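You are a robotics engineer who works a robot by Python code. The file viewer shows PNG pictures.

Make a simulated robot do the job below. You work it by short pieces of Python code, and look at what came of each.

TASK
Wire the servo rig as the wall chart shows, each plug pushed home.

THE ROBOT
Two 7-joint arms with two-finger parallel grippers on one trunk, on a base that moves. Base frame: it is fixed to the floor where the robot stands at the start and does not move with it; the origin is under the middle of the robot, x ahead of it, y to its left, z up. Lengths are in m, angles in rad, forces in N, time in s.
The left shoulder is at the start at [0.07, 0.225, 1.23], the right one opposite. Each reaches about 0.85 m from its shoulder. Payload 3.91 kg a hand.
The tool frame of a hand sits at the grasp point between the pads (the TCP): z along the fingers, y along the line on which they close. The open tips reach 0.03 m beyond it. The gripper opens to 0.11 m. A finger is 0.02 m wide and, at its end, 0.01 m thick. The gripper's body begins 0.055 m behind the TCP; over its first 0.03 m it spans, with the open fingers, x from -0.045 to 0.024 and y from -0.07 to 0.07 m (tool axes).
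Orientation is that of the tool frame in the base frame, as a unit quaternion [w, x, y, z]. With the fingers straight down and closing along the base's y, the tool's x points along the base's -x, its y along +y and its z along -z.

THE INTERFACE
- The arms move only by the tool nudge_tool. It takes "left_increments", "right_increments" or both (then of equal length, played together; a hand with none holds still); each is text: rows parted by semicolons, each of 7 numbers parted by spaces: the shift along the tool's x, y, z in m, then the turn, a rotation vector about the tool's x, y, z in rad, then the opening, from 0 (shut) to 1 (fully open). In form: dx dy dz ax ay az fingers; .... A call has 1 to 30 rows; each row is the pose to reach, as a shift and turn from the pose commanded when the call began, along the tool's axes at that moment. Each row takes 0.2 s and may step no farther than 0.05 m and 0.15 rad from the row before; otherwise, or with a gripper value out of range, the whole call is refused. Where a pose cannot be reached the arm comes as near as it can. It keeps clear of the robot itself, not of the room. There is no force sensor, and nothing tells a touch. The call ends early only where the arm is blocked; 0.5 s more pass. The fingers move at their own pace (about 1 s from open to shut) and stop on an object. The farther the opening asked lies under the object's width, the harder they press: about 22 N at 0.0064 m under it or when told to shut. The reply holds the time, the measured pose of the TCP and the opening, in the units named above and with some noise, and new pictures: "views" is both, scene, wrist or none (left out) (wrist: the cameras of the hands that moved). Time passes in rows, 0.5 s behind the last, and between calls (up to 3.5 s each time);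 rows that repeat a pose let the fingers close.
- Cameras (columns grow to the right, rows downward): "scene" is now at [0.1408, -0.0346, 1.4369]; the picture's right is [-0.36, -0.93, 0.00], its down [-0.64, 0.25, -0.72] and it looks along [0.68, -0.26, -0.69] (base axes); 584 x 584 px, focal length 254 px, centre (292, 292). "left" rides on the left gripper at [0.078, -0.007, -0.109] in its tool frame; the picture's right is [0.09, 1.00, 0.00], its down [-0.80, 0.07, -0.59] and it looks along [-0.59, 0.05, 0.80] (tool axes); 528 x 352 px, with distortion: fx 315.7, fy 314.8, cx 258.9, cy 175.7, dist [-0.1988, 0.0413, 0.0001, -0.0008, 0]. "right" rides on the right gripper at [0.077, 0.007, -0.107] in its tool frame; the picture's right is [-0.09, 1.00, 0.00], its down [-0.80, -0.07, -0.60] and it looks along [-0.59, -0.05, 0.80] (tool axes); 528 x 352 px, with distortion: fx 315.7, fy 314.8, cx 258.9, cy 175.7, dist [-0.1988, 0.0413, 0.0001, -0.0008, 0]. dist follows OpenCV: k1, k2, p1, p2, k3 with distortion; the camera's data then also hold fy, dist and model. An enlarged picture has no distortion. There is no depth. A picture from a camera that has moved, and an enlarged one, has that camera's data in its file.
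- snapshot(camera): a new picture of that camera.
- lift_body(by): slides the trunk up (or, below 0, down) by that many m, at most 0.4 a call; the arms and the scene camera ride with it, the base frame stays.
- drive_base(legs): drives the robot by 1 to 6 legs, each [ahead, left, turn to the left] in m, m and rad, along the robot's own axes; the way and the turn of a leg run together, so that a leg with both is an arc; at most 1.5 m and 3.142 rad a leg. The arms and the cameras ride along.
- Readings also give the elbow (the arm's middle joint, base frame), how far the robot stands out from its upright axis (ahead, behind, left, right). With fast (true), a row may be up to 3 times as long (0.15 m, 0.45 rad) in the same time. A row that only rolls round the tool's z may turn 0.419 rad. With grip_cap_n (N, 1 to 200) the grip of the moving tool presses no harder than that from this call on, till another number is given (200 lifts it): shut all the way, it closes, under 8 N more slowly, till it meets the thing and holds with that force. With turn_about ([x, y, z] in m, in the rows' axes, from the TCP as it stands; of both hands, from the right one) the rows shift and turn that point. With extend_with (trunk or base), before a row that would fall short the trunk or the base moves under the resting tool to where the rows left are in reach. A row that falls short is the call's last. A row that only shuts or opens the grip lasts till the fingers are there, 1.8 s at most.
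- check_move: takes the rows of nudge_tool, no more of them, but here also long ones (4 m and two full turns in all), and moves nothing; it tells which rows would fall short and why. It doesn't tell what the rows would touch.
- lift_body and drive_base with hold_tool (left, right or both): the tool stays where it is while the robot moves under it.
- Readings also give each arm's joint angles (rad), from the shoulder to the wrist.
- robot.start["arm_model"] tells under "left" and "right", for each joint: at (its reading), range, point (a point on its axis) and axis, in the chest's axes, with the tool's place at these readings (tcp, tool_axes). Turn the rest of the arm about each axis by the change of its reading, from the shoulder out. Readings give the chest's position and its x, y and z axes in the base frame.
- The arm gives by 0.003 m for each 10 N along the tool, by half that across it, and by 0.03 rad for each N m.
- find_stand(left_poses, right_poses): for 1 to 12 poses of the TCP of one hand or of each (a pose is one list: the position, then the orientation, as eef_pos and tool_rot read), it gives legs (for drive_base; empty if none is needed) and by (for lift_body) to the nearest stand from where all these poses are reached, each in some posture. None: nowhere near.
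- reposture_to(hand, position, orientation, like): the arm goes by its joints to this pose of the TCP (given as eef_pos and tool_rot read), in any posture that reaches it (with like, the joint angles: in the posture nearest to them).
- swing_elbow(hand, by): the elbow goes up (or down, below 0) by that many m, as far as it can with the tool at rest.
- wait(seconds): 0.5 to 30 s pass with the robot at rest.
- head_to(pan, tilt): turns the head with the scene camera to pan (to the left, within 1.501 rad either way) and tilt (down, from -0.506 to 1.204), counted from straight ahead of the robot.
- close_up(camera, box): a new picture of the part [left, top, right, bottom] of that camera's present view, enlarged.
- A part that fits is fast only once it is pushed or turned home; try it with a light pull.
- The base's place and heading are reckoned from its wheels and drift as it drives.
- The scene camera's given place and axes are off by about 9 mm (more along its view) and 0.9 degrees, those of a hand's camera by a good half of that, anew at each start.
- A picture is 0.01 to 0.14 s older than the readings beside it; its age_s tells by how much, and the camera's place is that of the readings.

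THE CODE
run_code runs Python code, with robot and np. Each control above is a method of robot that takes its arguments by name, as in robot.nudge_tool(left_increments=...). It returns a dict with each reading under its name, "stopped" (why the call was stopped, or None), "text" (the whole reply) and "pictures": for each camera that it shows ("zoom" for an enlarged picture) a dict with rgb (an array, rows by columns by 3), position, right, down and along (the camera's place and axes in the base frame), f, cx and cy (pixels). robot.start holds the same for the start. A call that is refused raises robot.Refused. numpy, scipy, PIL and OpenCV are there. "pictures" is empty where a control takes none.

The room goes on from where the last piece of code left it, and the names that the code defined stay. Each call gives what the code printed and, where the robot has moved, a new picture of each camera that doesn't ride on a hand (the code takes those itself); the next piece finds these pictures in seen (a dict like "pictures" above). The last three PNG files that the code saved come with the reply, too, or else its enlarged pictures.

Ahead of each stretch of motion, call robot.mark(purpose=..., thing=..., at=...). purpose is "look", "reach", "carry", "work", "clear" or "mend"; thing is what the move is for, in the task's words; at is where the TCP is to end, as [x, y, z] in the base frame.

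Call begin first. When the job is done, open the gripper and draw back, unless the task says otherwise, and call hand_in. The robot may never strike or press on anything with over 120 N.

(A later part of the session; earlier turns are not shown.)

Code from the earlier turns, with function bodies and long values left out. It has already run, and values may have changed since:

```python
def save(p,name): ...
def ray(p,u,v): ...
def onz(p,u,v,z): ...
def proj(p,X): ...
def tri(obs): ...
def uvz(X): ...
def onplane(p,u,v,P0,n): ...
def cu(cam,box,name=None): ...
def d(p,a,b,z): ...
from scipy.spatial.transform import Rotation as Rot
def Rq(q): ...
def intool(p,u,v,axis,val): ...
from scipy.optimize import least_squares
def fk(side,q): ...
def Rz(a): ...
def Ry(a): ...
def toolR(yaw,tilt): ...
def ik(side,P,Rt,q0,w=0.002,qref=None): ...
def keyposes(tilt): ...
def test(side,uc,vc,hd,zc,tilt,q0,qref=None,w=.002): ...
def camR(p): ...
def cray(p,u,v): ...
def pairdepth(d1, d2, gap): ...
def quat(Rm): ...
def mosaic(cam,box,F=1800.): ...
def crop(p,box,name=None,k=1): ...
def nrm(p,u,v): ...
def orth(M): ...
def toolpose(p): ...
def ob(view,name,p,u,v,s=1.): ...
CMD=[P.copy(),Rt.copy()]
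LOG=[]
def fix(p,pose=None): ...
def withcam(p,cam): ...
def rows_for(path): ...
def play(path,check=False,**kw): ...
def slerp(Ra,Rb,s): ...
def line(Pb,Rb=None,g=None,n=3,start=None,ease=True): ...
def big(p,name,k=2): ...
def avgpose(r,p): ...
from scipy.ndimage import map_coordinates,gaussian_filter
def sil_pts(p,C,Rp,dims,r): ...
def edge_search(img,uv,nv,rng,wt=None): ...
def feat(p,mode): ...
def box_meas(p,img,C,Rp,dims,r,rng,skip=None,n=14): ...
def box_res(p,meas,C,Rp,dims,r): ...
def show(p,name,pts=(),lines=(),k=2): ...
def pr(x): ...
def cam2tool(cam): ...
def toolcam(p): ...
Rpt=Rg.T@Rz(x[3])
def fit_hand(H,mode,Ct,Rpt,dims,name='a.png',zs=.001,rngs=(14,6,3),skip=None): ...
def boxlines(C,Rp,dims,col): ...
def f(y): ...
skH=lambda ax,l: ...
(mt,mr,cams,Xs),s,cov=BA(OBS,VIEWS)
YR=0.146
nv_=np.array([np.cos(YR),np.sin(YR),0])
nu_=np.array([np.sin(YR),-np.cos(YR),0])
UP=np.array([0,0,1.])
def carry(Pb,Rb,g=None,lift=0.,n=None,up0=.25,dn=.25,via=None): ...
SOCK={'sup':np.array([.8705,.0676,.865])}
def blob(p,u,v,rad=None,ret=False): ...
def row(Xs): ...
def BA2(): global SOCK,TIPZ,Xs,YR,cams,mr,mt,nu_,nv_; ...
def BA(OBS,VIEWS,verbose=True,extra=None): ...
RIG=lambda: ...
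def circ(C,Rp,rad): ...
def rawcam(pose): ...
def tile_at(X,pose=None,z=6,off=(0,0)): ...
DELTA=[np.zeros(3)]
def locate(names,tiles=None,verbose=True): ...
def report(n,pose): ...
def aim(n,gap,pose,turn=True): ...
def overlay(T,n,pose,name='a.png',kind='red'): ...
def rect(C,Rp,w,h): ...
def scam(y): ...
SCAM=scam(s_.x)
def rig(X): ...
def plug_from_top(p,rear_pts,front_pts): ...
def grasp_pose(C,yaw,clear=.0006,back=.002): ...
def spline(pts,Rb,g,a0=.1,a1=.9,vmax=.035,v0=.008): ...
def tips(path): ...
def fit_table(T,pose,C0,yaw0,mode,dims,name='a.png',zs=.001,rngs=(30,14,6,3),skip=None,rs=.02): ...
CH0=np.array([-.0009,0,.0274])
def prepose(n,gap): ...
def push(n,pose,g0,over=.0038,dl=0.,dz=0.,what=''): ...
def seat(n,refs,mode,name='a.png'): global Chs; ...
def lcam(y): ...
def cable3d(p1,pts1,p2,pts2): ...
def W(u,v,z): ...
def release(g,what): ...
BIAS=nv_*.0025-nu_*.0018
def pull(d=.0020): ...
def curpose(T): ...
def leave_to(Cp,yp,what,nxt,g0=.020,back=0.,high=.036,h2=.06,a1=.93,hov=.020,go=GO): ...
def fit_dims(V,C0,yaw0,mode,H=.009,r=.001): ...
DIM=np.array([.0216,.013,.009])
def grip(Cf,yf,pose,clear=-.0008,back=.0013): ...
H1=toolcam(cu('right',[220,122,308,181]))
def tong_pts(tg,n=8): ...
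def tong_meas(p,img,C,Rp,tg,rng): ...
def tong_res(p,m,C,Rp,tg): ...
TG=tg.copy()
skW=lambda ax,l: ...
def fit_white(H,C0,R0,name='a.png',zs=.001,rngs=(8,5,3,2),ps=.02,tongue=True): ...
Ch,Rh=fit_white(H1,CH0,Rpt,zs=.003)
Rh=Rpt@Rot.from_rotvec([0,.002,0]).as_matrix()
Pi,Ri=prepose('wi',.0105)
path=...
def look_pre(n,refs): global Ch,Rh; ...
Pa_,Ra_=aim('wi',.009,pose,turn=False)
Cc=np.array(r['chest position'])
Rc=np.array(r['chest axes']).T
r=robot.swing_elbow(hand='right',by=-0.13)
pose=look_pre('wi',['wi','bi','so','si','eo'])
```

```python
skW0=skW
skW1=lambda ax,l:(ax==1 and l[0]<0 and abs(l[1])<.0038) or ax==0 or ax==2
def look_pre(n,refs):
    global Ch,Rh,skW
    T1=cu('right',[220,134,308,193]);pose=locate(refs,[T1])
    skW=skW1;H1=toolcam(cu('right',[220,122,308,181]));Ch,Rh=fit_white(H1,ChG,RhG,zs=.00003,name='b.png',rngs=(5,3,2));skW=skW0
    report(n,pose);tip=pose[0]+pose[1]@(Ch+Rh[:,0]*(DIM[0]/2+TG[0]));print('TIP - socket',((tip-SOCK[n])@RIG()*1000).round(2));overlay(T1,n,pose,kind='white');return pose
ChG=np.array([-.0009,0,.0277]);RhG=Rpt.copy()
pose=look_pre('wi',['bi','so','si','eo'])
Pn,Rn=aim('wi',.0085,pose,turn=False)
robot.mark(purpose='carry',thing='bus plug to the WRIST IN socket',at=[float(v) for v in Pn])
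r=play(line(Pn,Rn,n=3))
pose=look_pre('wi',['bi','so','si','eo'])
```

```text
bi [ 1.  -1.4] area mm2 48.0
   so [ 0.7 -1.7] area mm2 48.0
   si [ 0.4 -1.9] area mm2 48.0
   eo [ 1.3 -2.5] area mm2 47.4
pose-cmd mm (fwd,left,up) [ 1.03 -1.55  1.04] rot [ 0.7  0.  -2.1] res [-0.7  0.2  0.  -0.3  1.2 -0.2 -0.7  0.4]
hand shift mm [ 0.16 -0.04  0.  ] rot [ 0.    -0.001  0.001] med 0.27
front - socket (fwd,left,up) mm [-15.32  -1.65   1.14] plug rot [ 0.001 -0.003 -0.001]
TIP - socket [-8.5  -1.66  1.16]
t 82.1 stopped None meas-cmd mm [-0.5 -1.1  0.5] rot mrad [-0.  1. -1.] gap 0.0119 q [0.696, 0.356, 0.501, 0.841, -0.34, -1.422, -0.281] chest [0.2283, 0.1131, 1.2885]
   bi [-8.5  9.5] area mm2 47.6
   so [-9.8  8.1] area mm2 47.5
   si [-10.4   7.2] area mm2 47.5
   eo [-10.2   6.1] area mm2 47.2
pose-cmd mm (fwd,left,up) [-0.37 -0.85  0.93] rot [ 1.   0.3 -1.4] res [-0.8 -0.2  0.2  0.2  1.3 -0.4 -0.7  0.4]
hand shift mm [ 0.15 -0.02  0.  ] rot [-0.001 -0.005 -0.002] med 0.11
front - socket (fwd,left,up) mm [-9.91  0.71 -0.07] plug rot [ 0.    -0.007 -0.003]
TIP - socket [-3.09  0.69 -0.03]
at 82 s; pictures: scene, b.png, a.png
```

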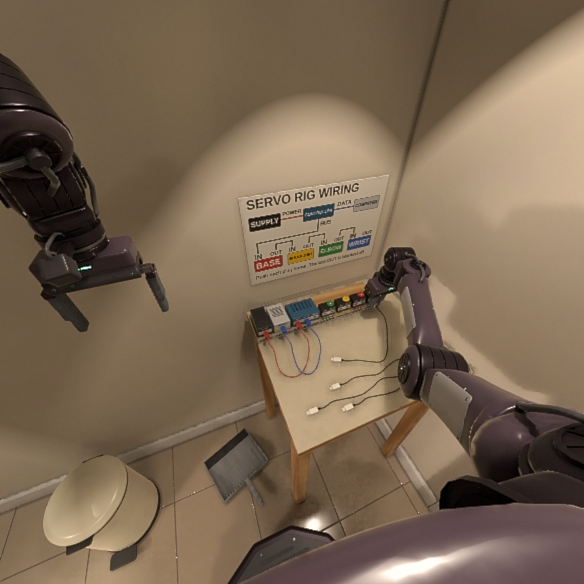

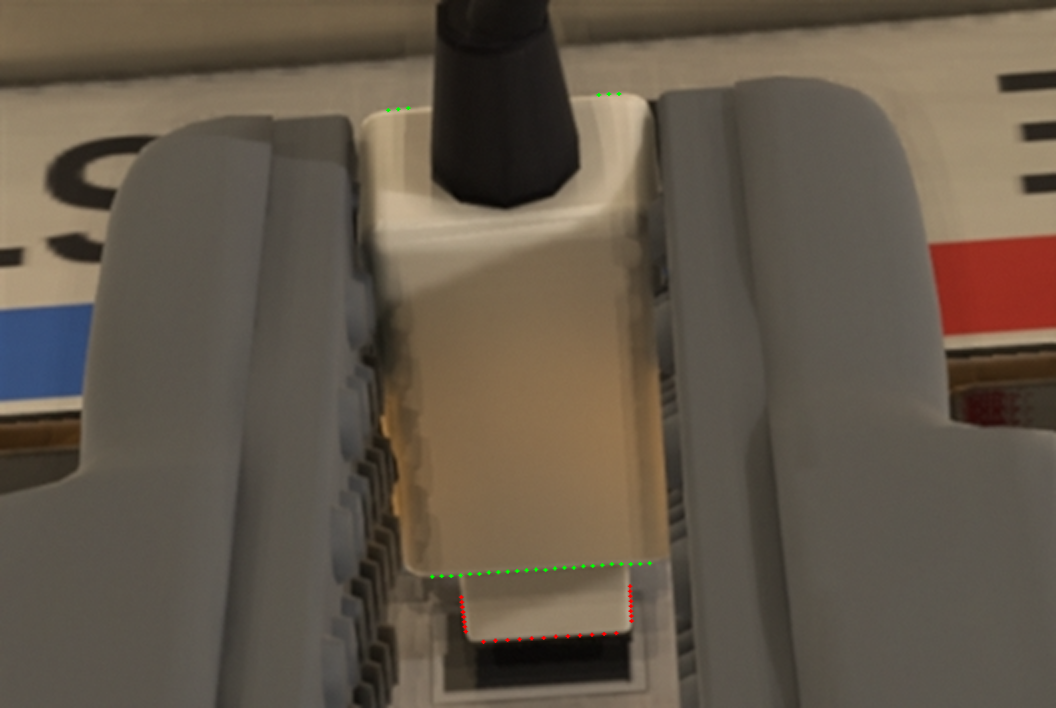

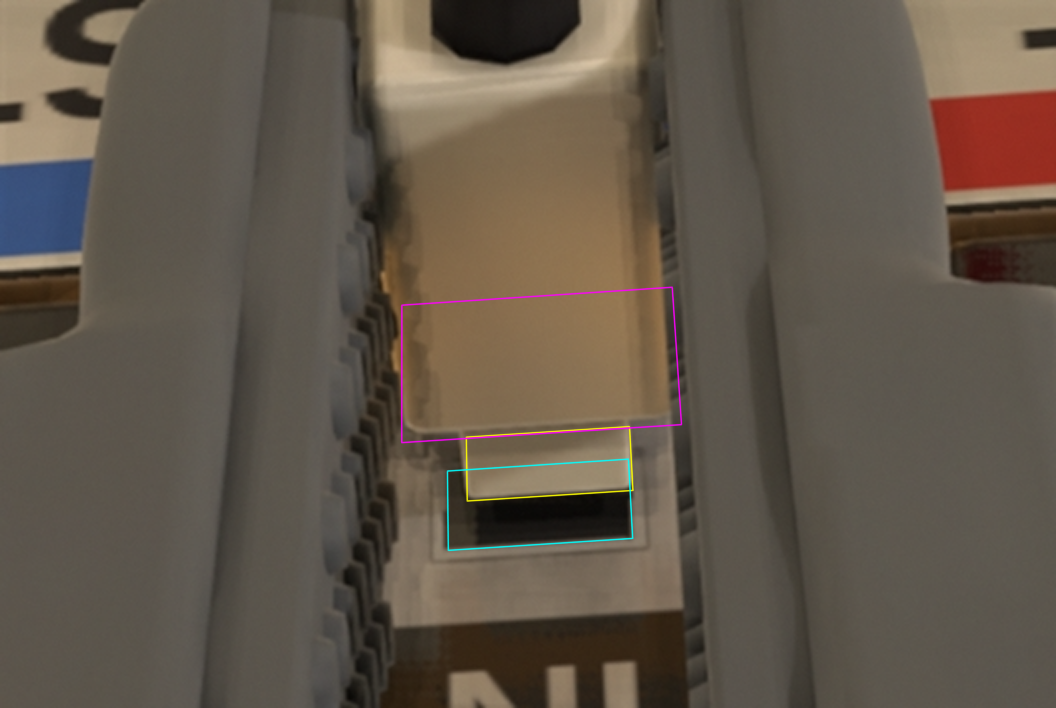

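```python
def seatW(n,refs,name='a.png'):
    global skW
    T=cu('right',[220,122,308,181]);pose=locate(refs,[T],verbose=False)
    skW=skW1;Cs,Rs=fit_white(toolcam(T),Ch,Rh,zs=.00003,name=name,rngs=(6,3,2),tongue=False);skW=skW0
    fr=pose[0]+pose[1]@(Cs+Rs[:,0]*DIM[0]/2);e=(fr-SOCK[n])@RIG()*1000
    print('front - socket',e.round(2),'across the view %.2f'%(e[0]*.68+e[2]*.73),'chest lean',LOG[-1][2]['chest axes'][2][0]);big(T,name);return pose,e
r=push('wi',pose,.0092,dl=-.0001,what='the bus plug in WRIST IN')
pose,e=seatW('wi',['bi','so','si','eo'])
```

```text
t 83.8 stopped None meas-cmd mm [-4.8 -1.2  0.7] rot mrad [-1. 17. -2.] gap 0.0119 q [0.761, 0.382, 0.45, 0.731, -0.311, -1.389, -0.288] chest [0.2261, 0.1122, 1.2892]
pose-cmd mm (fwd,left,up) [-4.19 -0.92  0.82] rot [ 2.   5.6 -1.2] res [-0.9 -0.2  0.1  0.1  1.1 -0.4 -0.5  0.4]
Traceback (most recent call last):
  File "code57", line 27, in fit_white
    s_=least_squares(lambda y:np.r_[box_res(H,m,*g(y),DIM,.001),tong_res(H,m2,*g(y),TG)*(1 if tongue else 0),y[2]/zs,y[3:]/np.array([.01,ps,.02])],y,x_scale=.001,loss='soft_l1',f_scale=.5);y=s_.x
  File "code57", line 27, in <lambda>
    s_=least_squares(lambda y:np.r_[box_res(H,m,*g(y),DIM,.001),tong_res(H,m2,*g(y),TG)*(1 if tongue else 0),y[2]/zs,y[3:]/np.array([.01,ps,.02])],y,x_scale=.001,loss='soft_l1',f_scale=.5);y=s_.x
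                                    ~~~~~~~^^^^^^^^^^^^^^^^^^^^
  File "code22", line 61, in box_res
    uv=proj(p,L_);return np.array([(u-m[4])@m[5] for u,m in zip(uv,meas)])
  File "code3", line 14, in proj
    X=np.atleast_2d(np.array(X,float))-np.array(p['position'])
      ~~~~~~~~~~~~~~~~~~~~~~~~~~~~~~~~^~~~~~~~~~~~~~~~~~~~~~~~
ValueError: operands could not be broadcast together with shapes (1,0) (3,)
at 84 s; pictures: scene, 276_zoom.png, 277_zoom.png, 278_zoom.png
```

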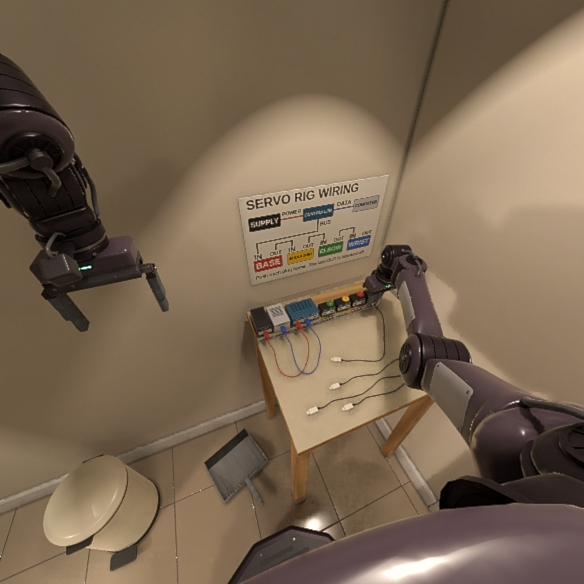

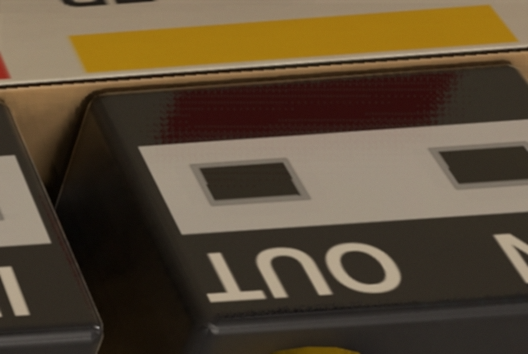

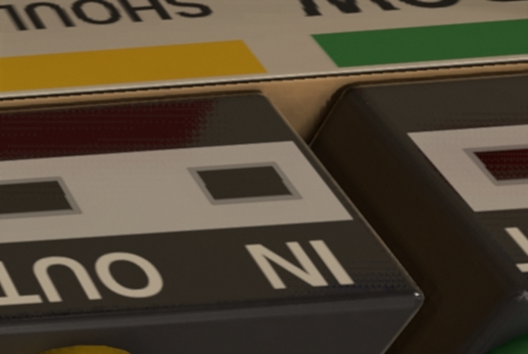

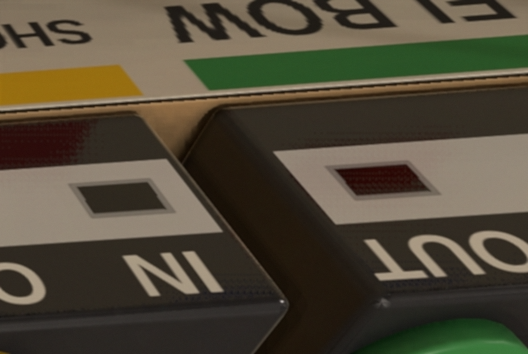

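```python
def fit_white(H,C0,R0,name='a.png',zs=.001,rngs=(8,5,3,2),ps=.02,tongue=True):
    im=feat(H,'rgb');y=np.zeros(6);g=lambda y:(C0+R0@y[:3],R0@Rot.from_rotvec(y[3:]).as_matrix())
    for rng in rngs:
        m=box_meas(H,im,*g(y),DIM,.001,rng,skW,n=24);m2=tong_meas(H,im,*g(y),TG,rng)
        s_=least_squares(lambda y:np.r_[box_res(H,m,*g(y),DIM,.001),tong_res(H,m2,*g(y),TG)*(1 if tongue else 0),y[1]/.0003,y[2]/zs,y[3:]/np.array([.01,ps,.02])],y,x_scale=.001,loss='soft_l1',f_scale=.5);y=s_.x
    print('hand shift mm',(y[:3]*1000).round(2),'rot',y[3:].round(3),'med %.2f'%np.median(np.abs(s_.fun)))
    C_,R_=g(y);show(H,name,[(k[4],(0,255,0)) for k in m]+[(k[0],(255,0,0)) for k in m2]);return C_,R_
skW=skW0
pose,e=seatW('wi',['bi','so','si','eo'])
```

```text
pose-cmd mm (fwd,left,up) [-4.29 -0.95  0.86] rot [ 2.1  5.6 -1.6] res [-1.  -0.3  0.1  0.2  1.5 -0.3 -0.7  0.4]
hand shift mm [-0.02 -0.    0.  ] rot [ 0.    -0.037  0.   ] med 0.01
front - socket [-0.28 -0.17  0.24] across the view -0.02 chest lean 0.0033
at 84 s; pictures: a.png
```

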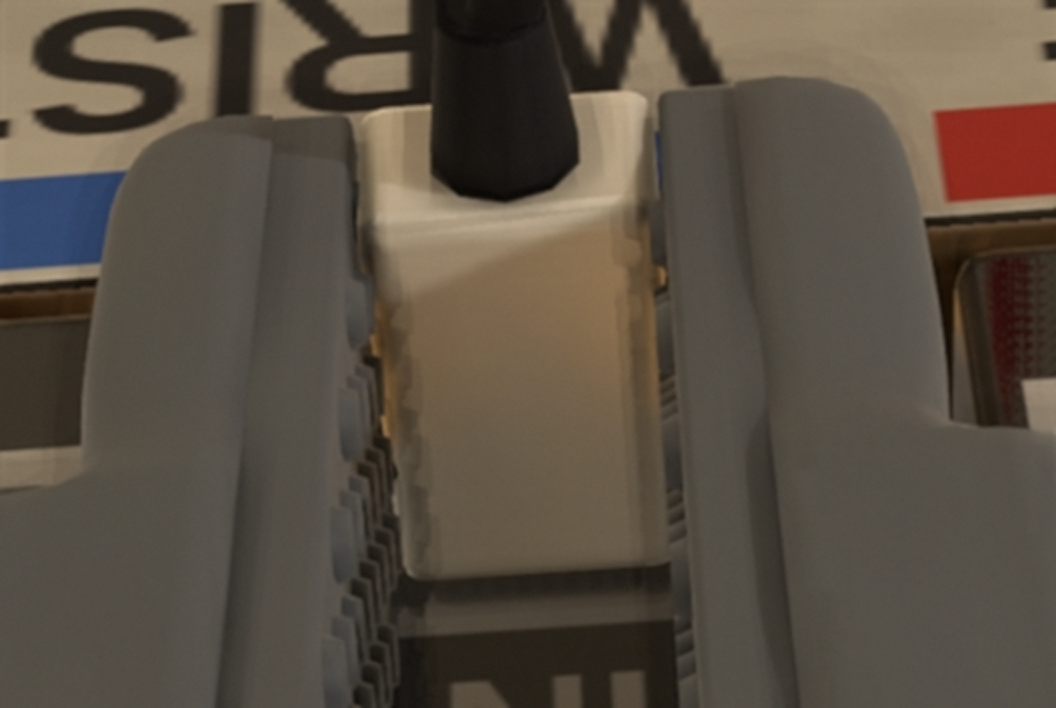

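```python
r=pull(.0026)
pose,e=seatW('wi',['bi','so','si','eo'])
Zq=withcam(cu('scene',[300,335,350,385],'b.png'),SCAM)
```

```text
t 84.5 stopped None meas-cmd mm [ 1.5 -0.1 -0. ] rot mrad [-4.  1. -5.] gap 0.0119 q [0.73, 0.368, 0.473, 0.785, -0.323, -1.395, -0.281] chest [0.2283, 0.114, 1.2894]
pose-cmd mm (fwd,left,up) [ 2.28 -0.84  0.36] rot [-2.1 -0.4 -4.6] res [-0.6 -0.1  0.3  0.1  1.3 -0.3 -1.   0.3]
hand shift mm [-0.07 -0.    0.  ] rot [ 0.    -0.047  0.002] med 0.01
front - socket [-0.51 -0.2   0.38] across the view -0.06 chest lean 0.0054
at 84 s; pictures: scene, a.png, b.png
```

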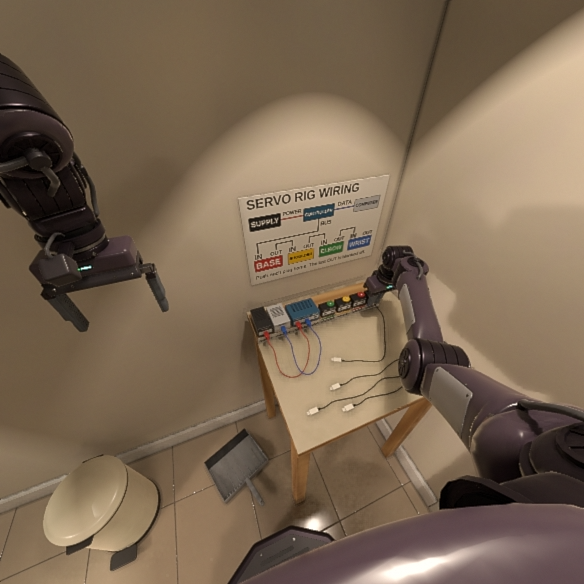

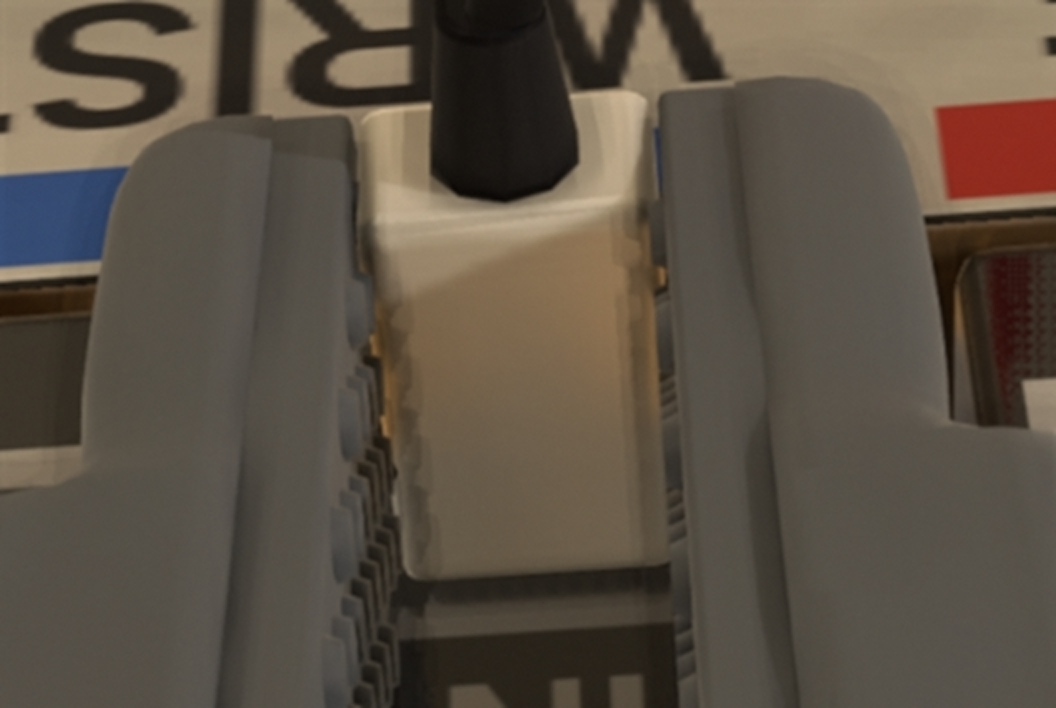

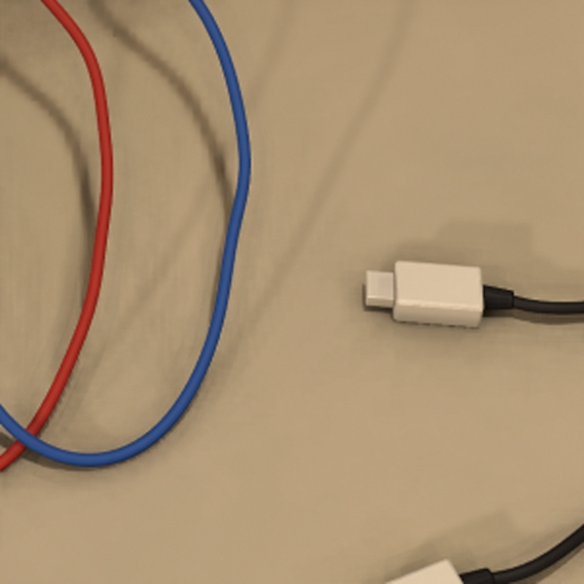

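```python
Cp,yp=plug_from_top(Zq,[(481,267),(481,311)],[(397,262),(396,308)]);Cp=Cp+BIAS
r=leave_to(Cp,yp,'bus plug in WRIST IN','first bus cable, left plug',h2=.055)
def look_plug(Cp,yp):
    T1=tile_at(Cp);pose=curpose(T1)
    Cf,yf,Rf=fit_table(T1,pose,Cp,yp,'rgb',DIM,zs=.0005,rngs=(40,20,8))
    Cf,yf,Rf=fit_table(T1,pose,Cf,yf,'rgb',DIM,zs=.002,rngs=(8,5,3,2),rs=.01);print('plug at',rig(Cf),'yaw %.3f'%(yf-YR));return Cf,yf,pose
Cf,yf,pose=look_plug(Cp,yp)
```

```text
plug [ 0.1733 -0.1508  0.0045] len 0.0212 yaw rel 1.130
[ 0.3815 -0.0135  0.0536] yaw 0.00
[ 0.3724 -0.0254  0.0692] yaw 0.02
[ 0.3471 -0.0463  0.0753] yaw 0.15
[ 0.2128 -0.1245  0.0636] yaw 0.96
[ 0.1877 -0.1399  0.0495] yaw 1.09
[ 0.1754 -0.1478  0.0333] yaw 1.13
[ 0.1733 -0.1492  0.0226] yaw 1.13
12 every row is in reach
t 85.3 stopped None meas-cmd mm [-0.5  1.3 -1.4] rot mrad [-3.  1.  3.] gap 0.0203 q [0.733, 0.37, 0.469, 0.775, -0.325, -1.391, -0.286] chest [0.2278, 0.113, 1.2898]
t 89.4 stopped None meas-cmd mm [-0.9  2.6 -1.5] rot mrad [-1.  2.  4.] gap 0.026 q [0.209, -0.147, 0.476, 1.669, -0.068, -1.794, -1.531] chest [0.2266, 0.1141, 1.2907]
table fit shift mm [2.72 1.   0.07] rot [-0.012  0.046 -0.043] med px 0.73
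table fit shift mm [-0.12 -0.15 -0.05] rot [0.    0.005 0.001] med px 0.56
plug at [ 0.1706 -0.1457  0.0045] yaw 1.087
at 89 s; pictures: scene, c.png, a.png
```

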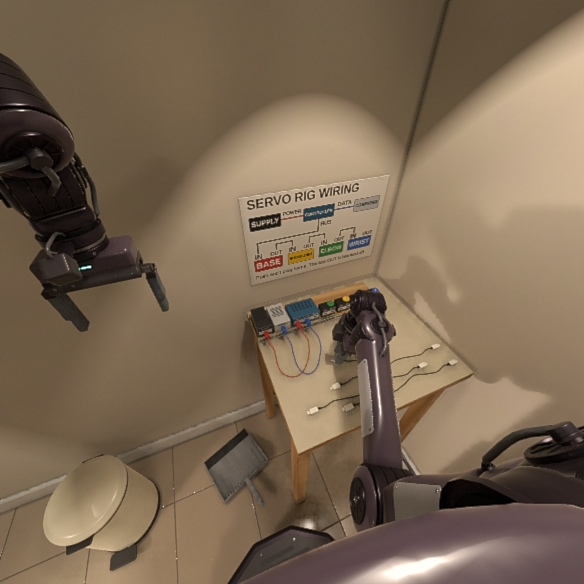

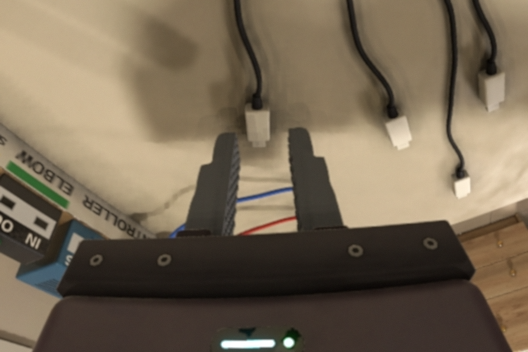

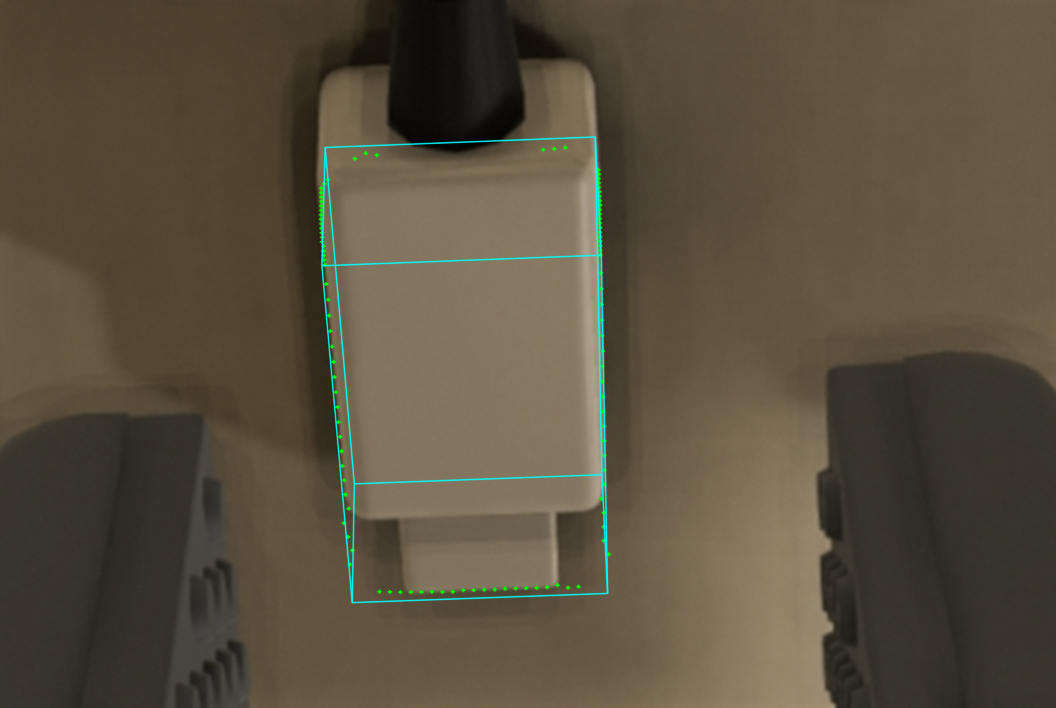

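```python
def score_box(V,im,C,Rp):
    m=box_meas(V,im,C,Rp,DIM,.001,1.5,lambda ax,l:ax==1 and l[0]<0 and abs(l[1])<.0038,n=20)
    rear=[k[6] for k in m if k[0]==1 and k[1][0]<0];front=[k[6] for k in m if k[0]==1 and k[1][0]>0];side=[k[6] for k in m if k[0]!=1]
    return np.sqrt(np.mean(rear or [0]))+np.sqrt(np.percentile(front or [0],15))+np.sqrt(np.mean(side or [0]))
import io,contextlib
def look_plug(Cp,yp):
    global TT
    T1=TT=tile_at(Cp,z=5);pose=curpose(T1);V=fix(T1,pose);im=feat(T1,'rgb');best=[]
    ax=np.array([np.cos(yp),np.sin(yp),0])
    for s0 in(-.005,-.0025,0,.0025,.005):
        try:
            with contextlib.redirect_stdout(io.StringIO()):
                Cf,yf,Rf=fit_table(T1,pose,Cp+ax*s0,yp,'rgb',DIM,zs=.0005,rngs=(32,16,8))
                Cf,yf,Rf=fit_table(T1,pose,Cf,yf,'rgb',DIM,zs=.002,rngs=(8,5,3,2),rs=.02)
            best.append((score_box(V,im,Cf,Rf),Cf,yf))
        except Exception as ex: pass
    print([round(b[0],1) for b in best]);_,Cf,yf=max(best,key=lambda b:b[0])
    T1=TT=tile_at(Cf,pose,off=(0,3))
    Cf,yf,Rf=fit_table(T1,pose,Cf,yf,'rgb',DIM,zs=.002,rngs=(5,4,3,2),rs=.02);print('plug at',rig(Cf),'yaw %.3f'%(yf-YR));return Cf,yf,pose
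Cf,yf,pose=look_plug(Cp,yp)
```

```text
[np.float32(15.2), np.float32(15.2), np.float32(10.2), np.float32(10.2), np.float32(10.2)]
table fit shift mm [ 0.06  0.12 -0.17] rot [ 0.    -0.007 -0.   ] med px 0.09
plug at [ 0.1746 -0.1478  0.0038] yaw 1.088
at 89 s; pictures: a.png
```

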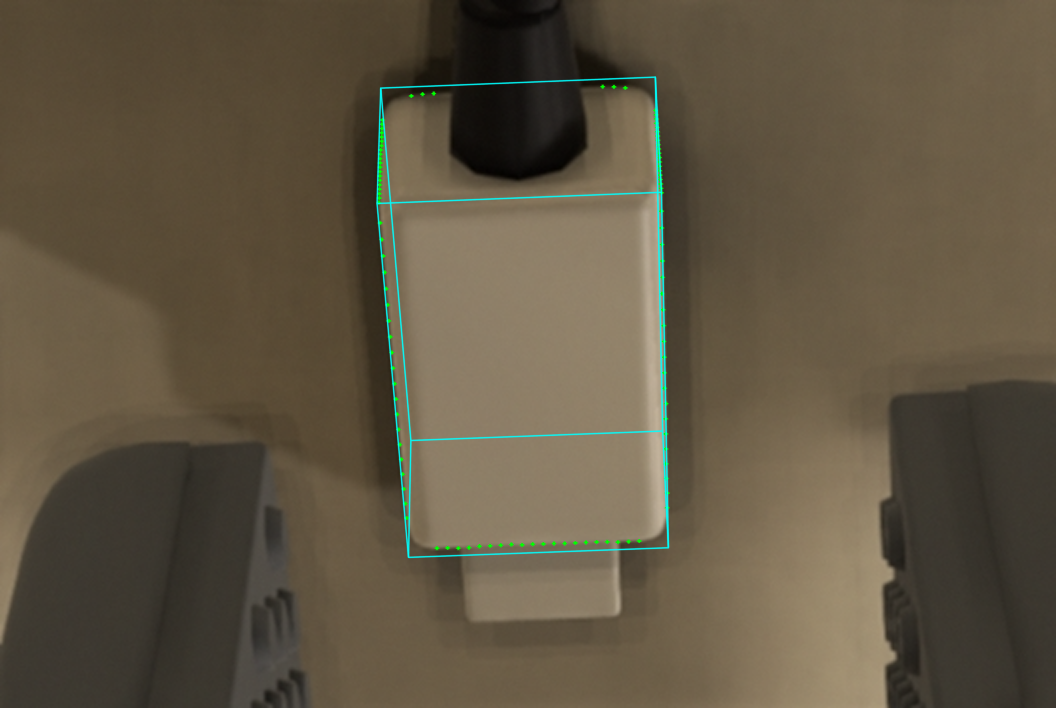

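```python
def grip_white(Cf,yf,pose,**kw):
    global Ch,Rh,ChG,RhG
    r=grip(Cf,yf,pose,**kw)
    H1=toolcam(cu('right',[220,122,308,181]));im=feat(H1,'rgb');best=[]
    for s0 in(-.0015,0,.0015):
        with contextlib.redirect_stdout(io.StringIO()):
            C_,R_=fit_white(H1,CH0+[0,0,.0003]+Rpt[:,0]*s0,Rpt,zs=.002,rngs=(12,6,3,2),name='b.png')
        best.append((np.mean(np.sqrt([k[6] for k in box_meas(H1,im,C_,R_,DIM,.001,1.5,skW1,n=24)]))+np.mean(np.sqrt([k[2] for k in tong_meas(H1,im,C_,R_,TG,1.5)])),C_,R_))
    _,C_,R_=max(best,key=lambda b:b[0])
    Ch,Rh=fit_white(H1,C_,R_,zs=.002,rngs=(3,2),name='b.png')
    print('in hand: shift',((Ch-CH0)@Rpt*1000).round(2),'rot',Rot.from_matrix(Rpt.T@Rh).as_rotvec().round(3));ChG,RhG=Ch.copy(),Rh.copy()
    return r
def to_socket(n,what,mid,a0=.1,a1=.8,gap=.0115,go=True):
    Pi,Ri=prepose(n,gap);Pi=Pi-UP*.0002;Pa=CMD[0]
    path=spline([Pa]+mid(Pa,Pi)+[Pi],Ri,0.,a0=a0,a1=a1)
    tips(path[:2]+path[-5:]);ck=play(path,check=True)['text'];print(len(path),ck);assert ck.startswith('every row')
    robot.mark(purpose='carry',thing=what,at=[float(v) for v in Pi])
    r=play(path,views='wrist');save(r['pictures']['right'],'c.png');DELTA[0]=(np.array(r['right_eef_pos'])-CMD[0])*.6;return r
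r=grip_white(Cf,yf,pose)
assert 0.011<r['right_finger_gap']<0.013 and np.abs((Ch-CH0)@Rpt).max()<.002
r=to_socket('eo','bus plug to the ELBOW OUT socket',lambda Pa,Pi:[Pa+UP*.03,Pa+UP*.055+nv_*.03+nu_*.015,Pi-nv_*.04+UP*.012,Pi-nv_*.016+UP*.001],a0=.08,a1=.78)
pose=look_pre('eo',['cb','si','so','bi','bo'])
```

```text
cmd tip z over table mm -0.9889081576075487
t 90.9 stopped None meas-cmd mm [-0.5 -1.3  2. ] rot mrad [-2. -3. -1.] gap 0.0117 q [0.202, -0.143, 0.496, 1.623, -0.058, -1.731, -1.515] chest [0.2266, 0.114, 1.2907]
hand shift mm [ 0.04  0.   -0.04] rot [-0.    -0.001 -0.   ] med 0.25
in hand: shift [ 4.1   0.05 -1.84] rot [-0.    -0.002 -0.001]
Traceback (most recent call last):
  File "code68", line 21, in <module>
    assert 0.011<r['right_finger_gap']<0.013 and np.abs((Ch-CH0)@Rpt).max()<.002
           ^^^^^^^^^^^^^^^^^^^^^^^^^^^^^^^^^^^^^^^^^^^^^^^^^^^^^^^^^^^^^^^^^^^^^
AssertionError
at 91 s; pictures: scene, b.png
```

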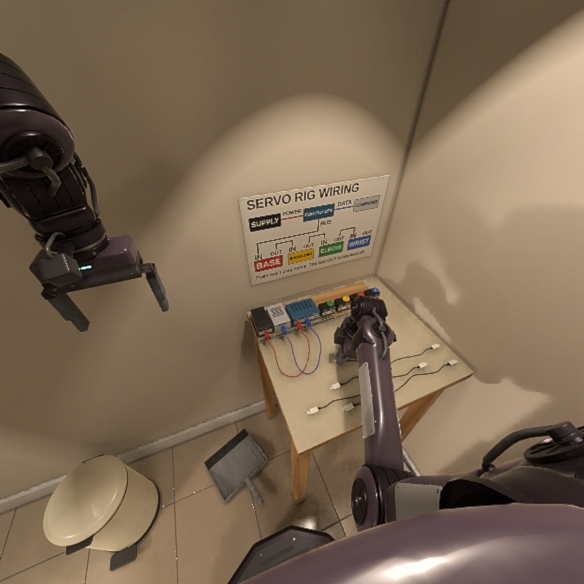

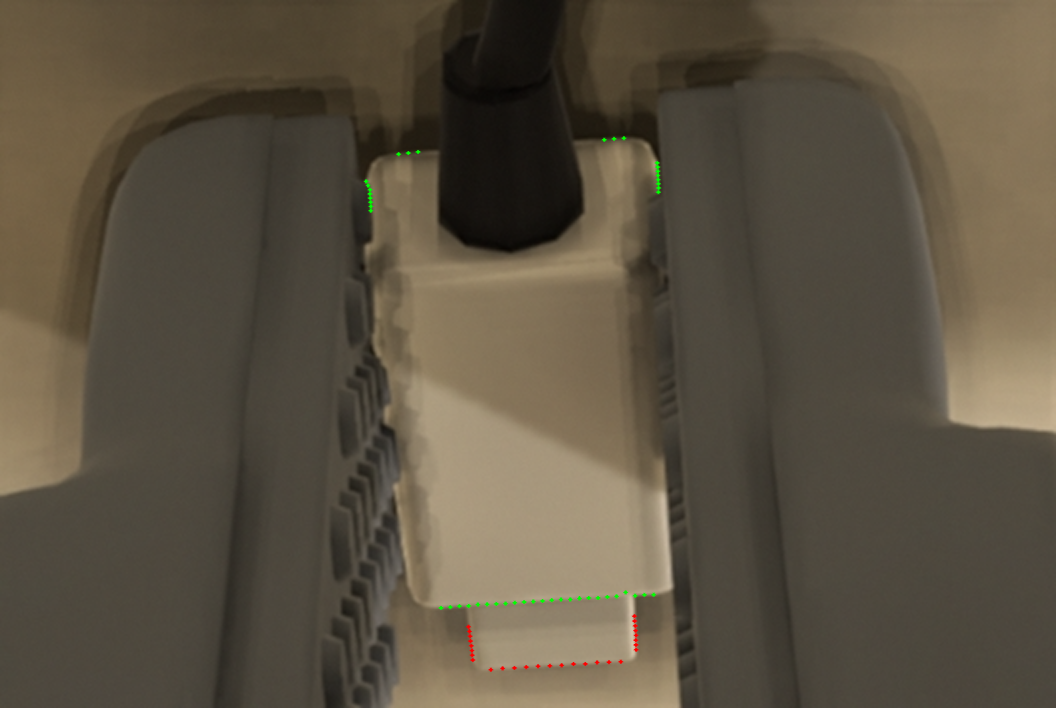

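```python
H2=toolcam(cu('right',[220,122,308,181]))
skW=skW1
for Hh,C0_ in((H1,CH0),(H2,CH0+Rpt[:,0]*.0022)):
    C_,R_=fit_white(Hh,C0_+[0,0,.0003],Rpt,zs=.003,rngs=(8,5,3,2),name='b.png',ps=.01);print((C_-CH0)@Rpt*1000)
skW=skW0
def sleeve_w(H,C,Rp):
    g=gaussian_filter(H['rgb'].astype(np.float32).mean(2),.7);uv=proj(H,C-Rp[:,0]*(DIM[0]/2+.0006))[0];out=[]
    for dv in(-6,-4,-2,0):
        row=g[int(round(uv[1]))+dv];u0=int(uv[0]);lo=row[u0-20:u0+20].mean();e=[]
        for sg in(-1,1):
            seg=row[u0::sg][:60];hi=np.median(seg[43:50]);th=(lo+hi)/2;i=np.argmax(seg>th);e.append(i-1+(th-seg[i-1])/(seg[i]-seg[i-1]))
        out.append(sum(e))
    return np.round(out,2)
print(sleeve_w(H1,np.array([-.0009,0,.0277]),Rpt),H1['f'],sleeve_w(H2,C_,R_),H2['f'])
```

```text
hand shift mm [-0.32  0.06  0.26] rot [-0.001  0.002  0.004] med 0.09
[-0.2532  0.0597 -0.0355]
hand shift mm [ 1.26  0.1  -0.96] rot [ 0.001  0.004 -0.003] med 0.11
[ 3.5251  0.1021 -1.2515]
[73.68 73.87 74.06 74.27] 1870.9 [72.15 72.33 72.53 72.6 ] 1870.9
at 91 s; pictures: b.png
```

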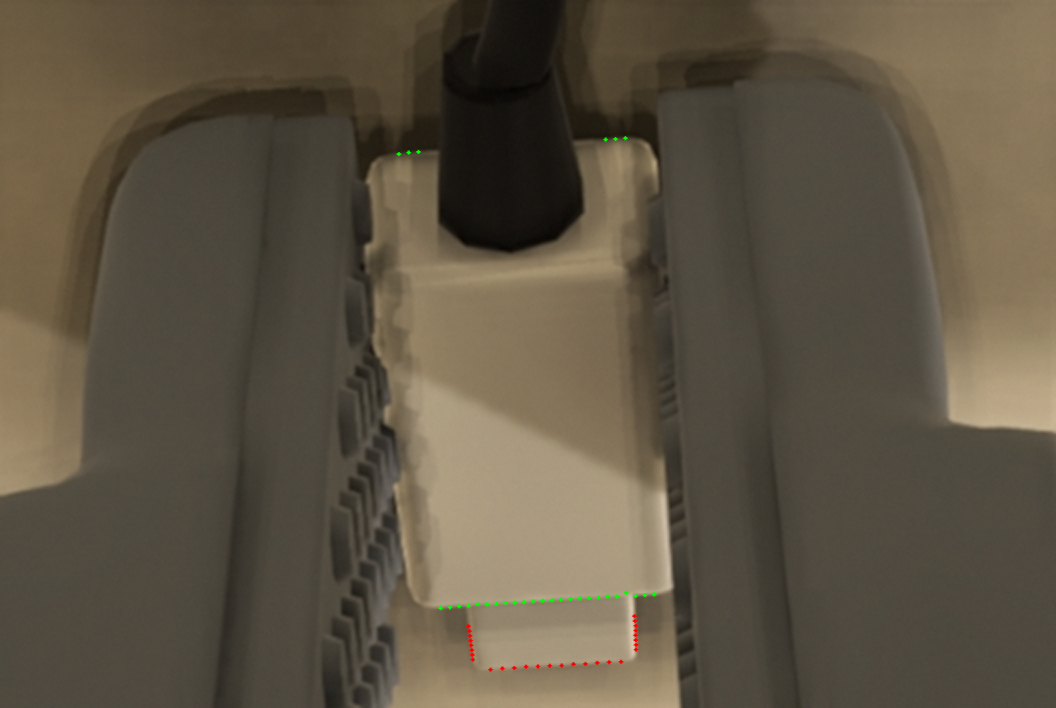

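```python
def depth_by_sleeve(H,C,Rp):
    w=sleeve_w(H,C,Rp).mean()*1870.9/H['f'];Cr=np.array([-.0009,0,.0277])
    zc=lambda C,Rp:(mr.T@(C-Rp[:,0]*(DIM[0]/2)-mt))[2]
    return (zc(Cr,Rpt)*73.97/w-zc(C,Rp))
def hand_fit(H):
    global Ch,Rh,ChG,RhG,skW
    im=feat(H,'rgb');best=[];skW=skW1
    for s0 in(-.003,-.0015,0,.0015,.003):
        with contextlib.redirect_stdout(io.StringIO()):
            C_,R_=fit_white(H,CH0+[0,0,.0003]+Rpt[:,0]*s0,Rpt,zs=.003,rngs=(12,6,3,2),name='b.png',ps=.01)
        best.append((np.mean(np.sqrt([k[6] for k in box_meas(H,im,C_,R_,DIM,.001,1.5,skW1,n=24)]))+np.mean(np.sqrt([k[2] for k in tong_meas(H,im,C_,R_,TG,1.5)])),C_,R_))
    _,C_,R_=max(best,key=lambda b:b[0])
    C_,R_=fit_white(H,C_,R_,zs=.003,rngs=(3,2),name='b.png',ps=.01);skW=skW0
    dd=depth_by_sleeve(H,C_,R_);los=(C_-mt)/np.linalg.norm(C_-mt)
    print('by tongue',((C_-CH0)@Rpt*1000).round(2),'sleeve says farther by %.2f mm'%(dd*1000))
    Ch=C_+los*(np.clip(dd,-.0015,.0015)*.5+.00015);Rh=R_;ChG,RhG=Ch.copy(),Rh.copy()
    print('in hand: shift',((Ch-CH0)@Rpt*1000).round(2),'rot',Rot.from_matrix(Rpt.T@Rh).as_rotvec().round(3))
def grip_white(Cf,yf,pose,**kw):
    r=grip(Cf,yf,pose,**kw);hand_fit(toolcam(cu('right',[220,122,308,181])));return r
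hand_fit(H2)
r=to_socket('eo','bus plug to the ELBOW OUT socket',lambda Pa,Pi:[Pa+UP*.03,Pa+UP*.055+nv_*.03+nu_*.015,Pi-nv_*.04+UP*.012,Pi-nv_*.016+UP*.001],a0=.08,a1=.78)
pose=look_pre('eo',['cb','si','so','bi','bo'])
```

```text
hand shift mm [-0.03  0.02  0.04] rot [-0.     0.001 -0.001] med 0.08
by tongue [ 3.49  0.12 -1.21] sleeve says farther by 0.08 mm
in hand: shift [ 3.62  0.12 -1.35] rot [ 0.     0.004 -0.004]
[ 0.178  -0.1475  0.0127] yaw 1.09
[ 0.1812 -0.1412  0.0296] yaw 0.97
[ 0.2135 -0.09    0.0549] yaw 0.28
[ 0.2214 -0.0774  0.0545] yaw 0.14
[ 0.2293 -0.0598  0.0512] yaw 0.00
[ 0.2321 -0.0376  0.0454] yaw 0.00
[ 0.2322 -0.0262  0.0439] yaw 0.00
11 every row is in reach
t 93.7 stopped None meas-cmd mm [ 0.2 -0.5  1.3] rot mrad [ 1. -1.  5.] gap 0.0117 q [0.501, 0.068, 0.264, 1.264, 0.368, -1.553, -0.663] chest [0.227, 0.1138, 1.2907]
   cb [11.6 -8.9] area mm2 47.5
   si [  1.7 -10.5] area mm2 170.3
   so [ 11.8 -12.7] area mm2 48.4
   bi [ 10.5 -12.8] area mm2 47.9
   bo [  9.3 -12.4] area mm2 48.0
pose-cmd mm (fwd,left,up) [ 0.7  -1.7   1.65] rot [-1.8 -0.7  3.2] res [ 0.1 -0.1 -0.3 -0.2 -0.1  0.3  0.2  0.1]
hand shift mm [-0.02  0.03  0.  ] rot [-0.001 -0.005  0.006] med 0.19
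front - socket (fwd,left,up) mm [-10.81  -1.59   1.52] plug rot [-0.003 -0.005  0.009]
TIP - socket [-3.99 -1.53  1.55]
at 94 s; pictures: scene, c.png, b.png, a.png
```

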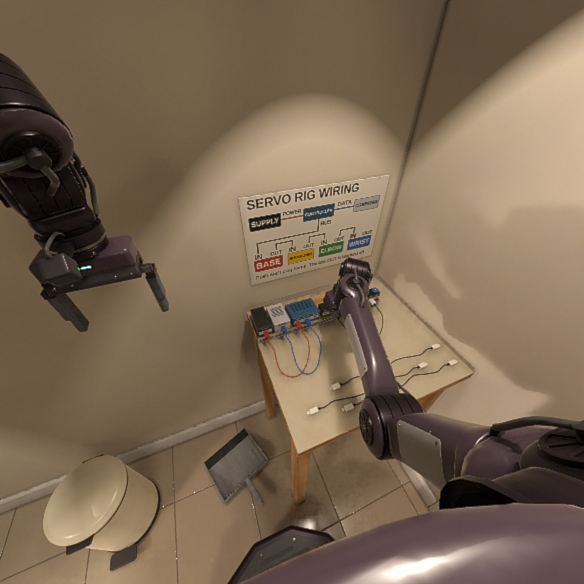

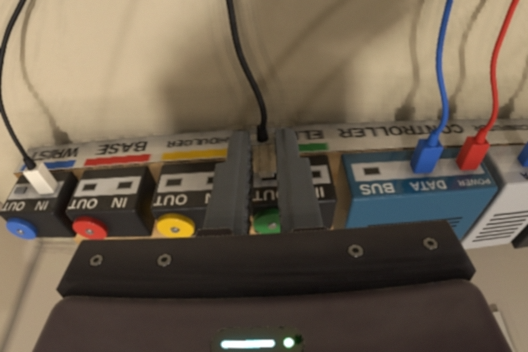

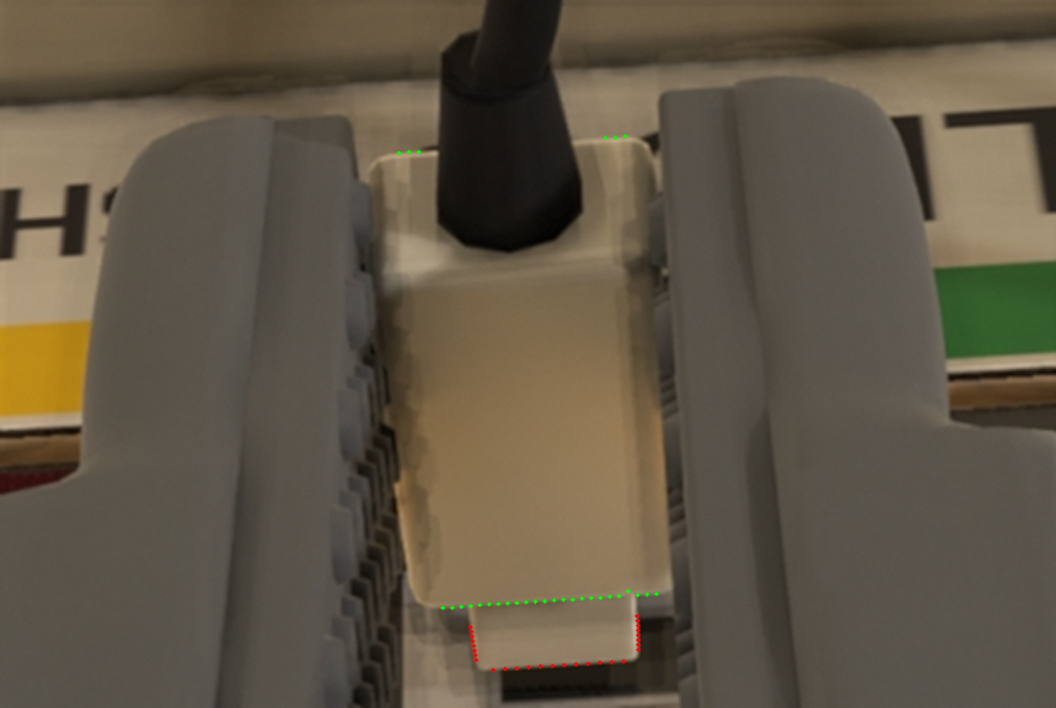

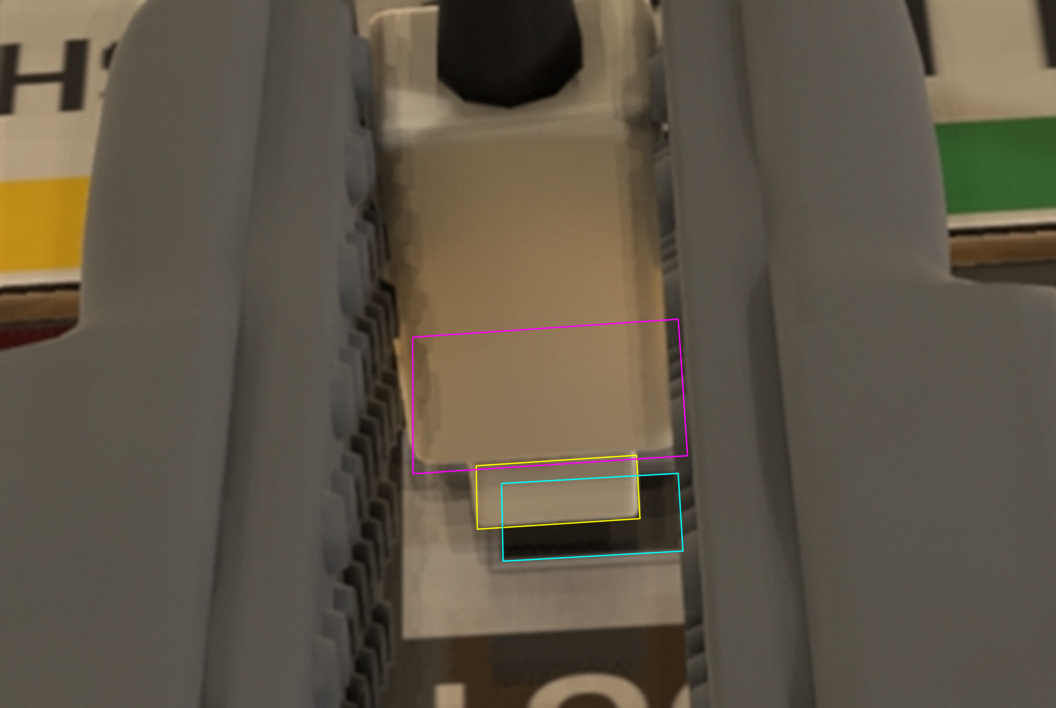

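```python
def trim(n,pose,refs,gap=.009):
    Pn,Rn=aim(n,gap,pose,turn=False)
    r=play(line(Pn,Rn,n=2));return look_pre(n,refs)
refs=['cb','so','bi','bo']
pose=trim('eo',pose,refs)
```

```text
t 94.9 stopped None meas-cmd mm [ 0.5 -1.1  0.3] rot mrad [-1.  1.  5.] gap 0.0117 q [0.501, 0.065, 0.258, 1.26, 0.37, -1.55, -0.66] chest [0.2281, 0.1148, 1.2892]
   cb [-12.8   7.5] area mm2 47.4
   so [-10.2   3.1] area mm2 48.2
   bi [-9.7  2.3] area mm2 48.0
   bo [-9.3  1.2] area mm2 48.1
pose-cmd mm (fwd,left,up) [ 0.11 -0.58  1.48] rot [-0.9 -0.5  4.3] res [ 0.3 -0.2 -0.6  0.5 -0.1 -0.4  0.4  0.2]
hand shift mm [0.   0.03 0.  ] rot [-0.001 -0.003  0.004] med 0.11
front - socket (fwd,left,up) mm [-9.57  1.15 -0.19] plug rot [-0.002 -0.004  0.008]
TIP - socket [-2.76  1.21 -0.16]
at 95 s; pictures: scene, b.png, a.png
```

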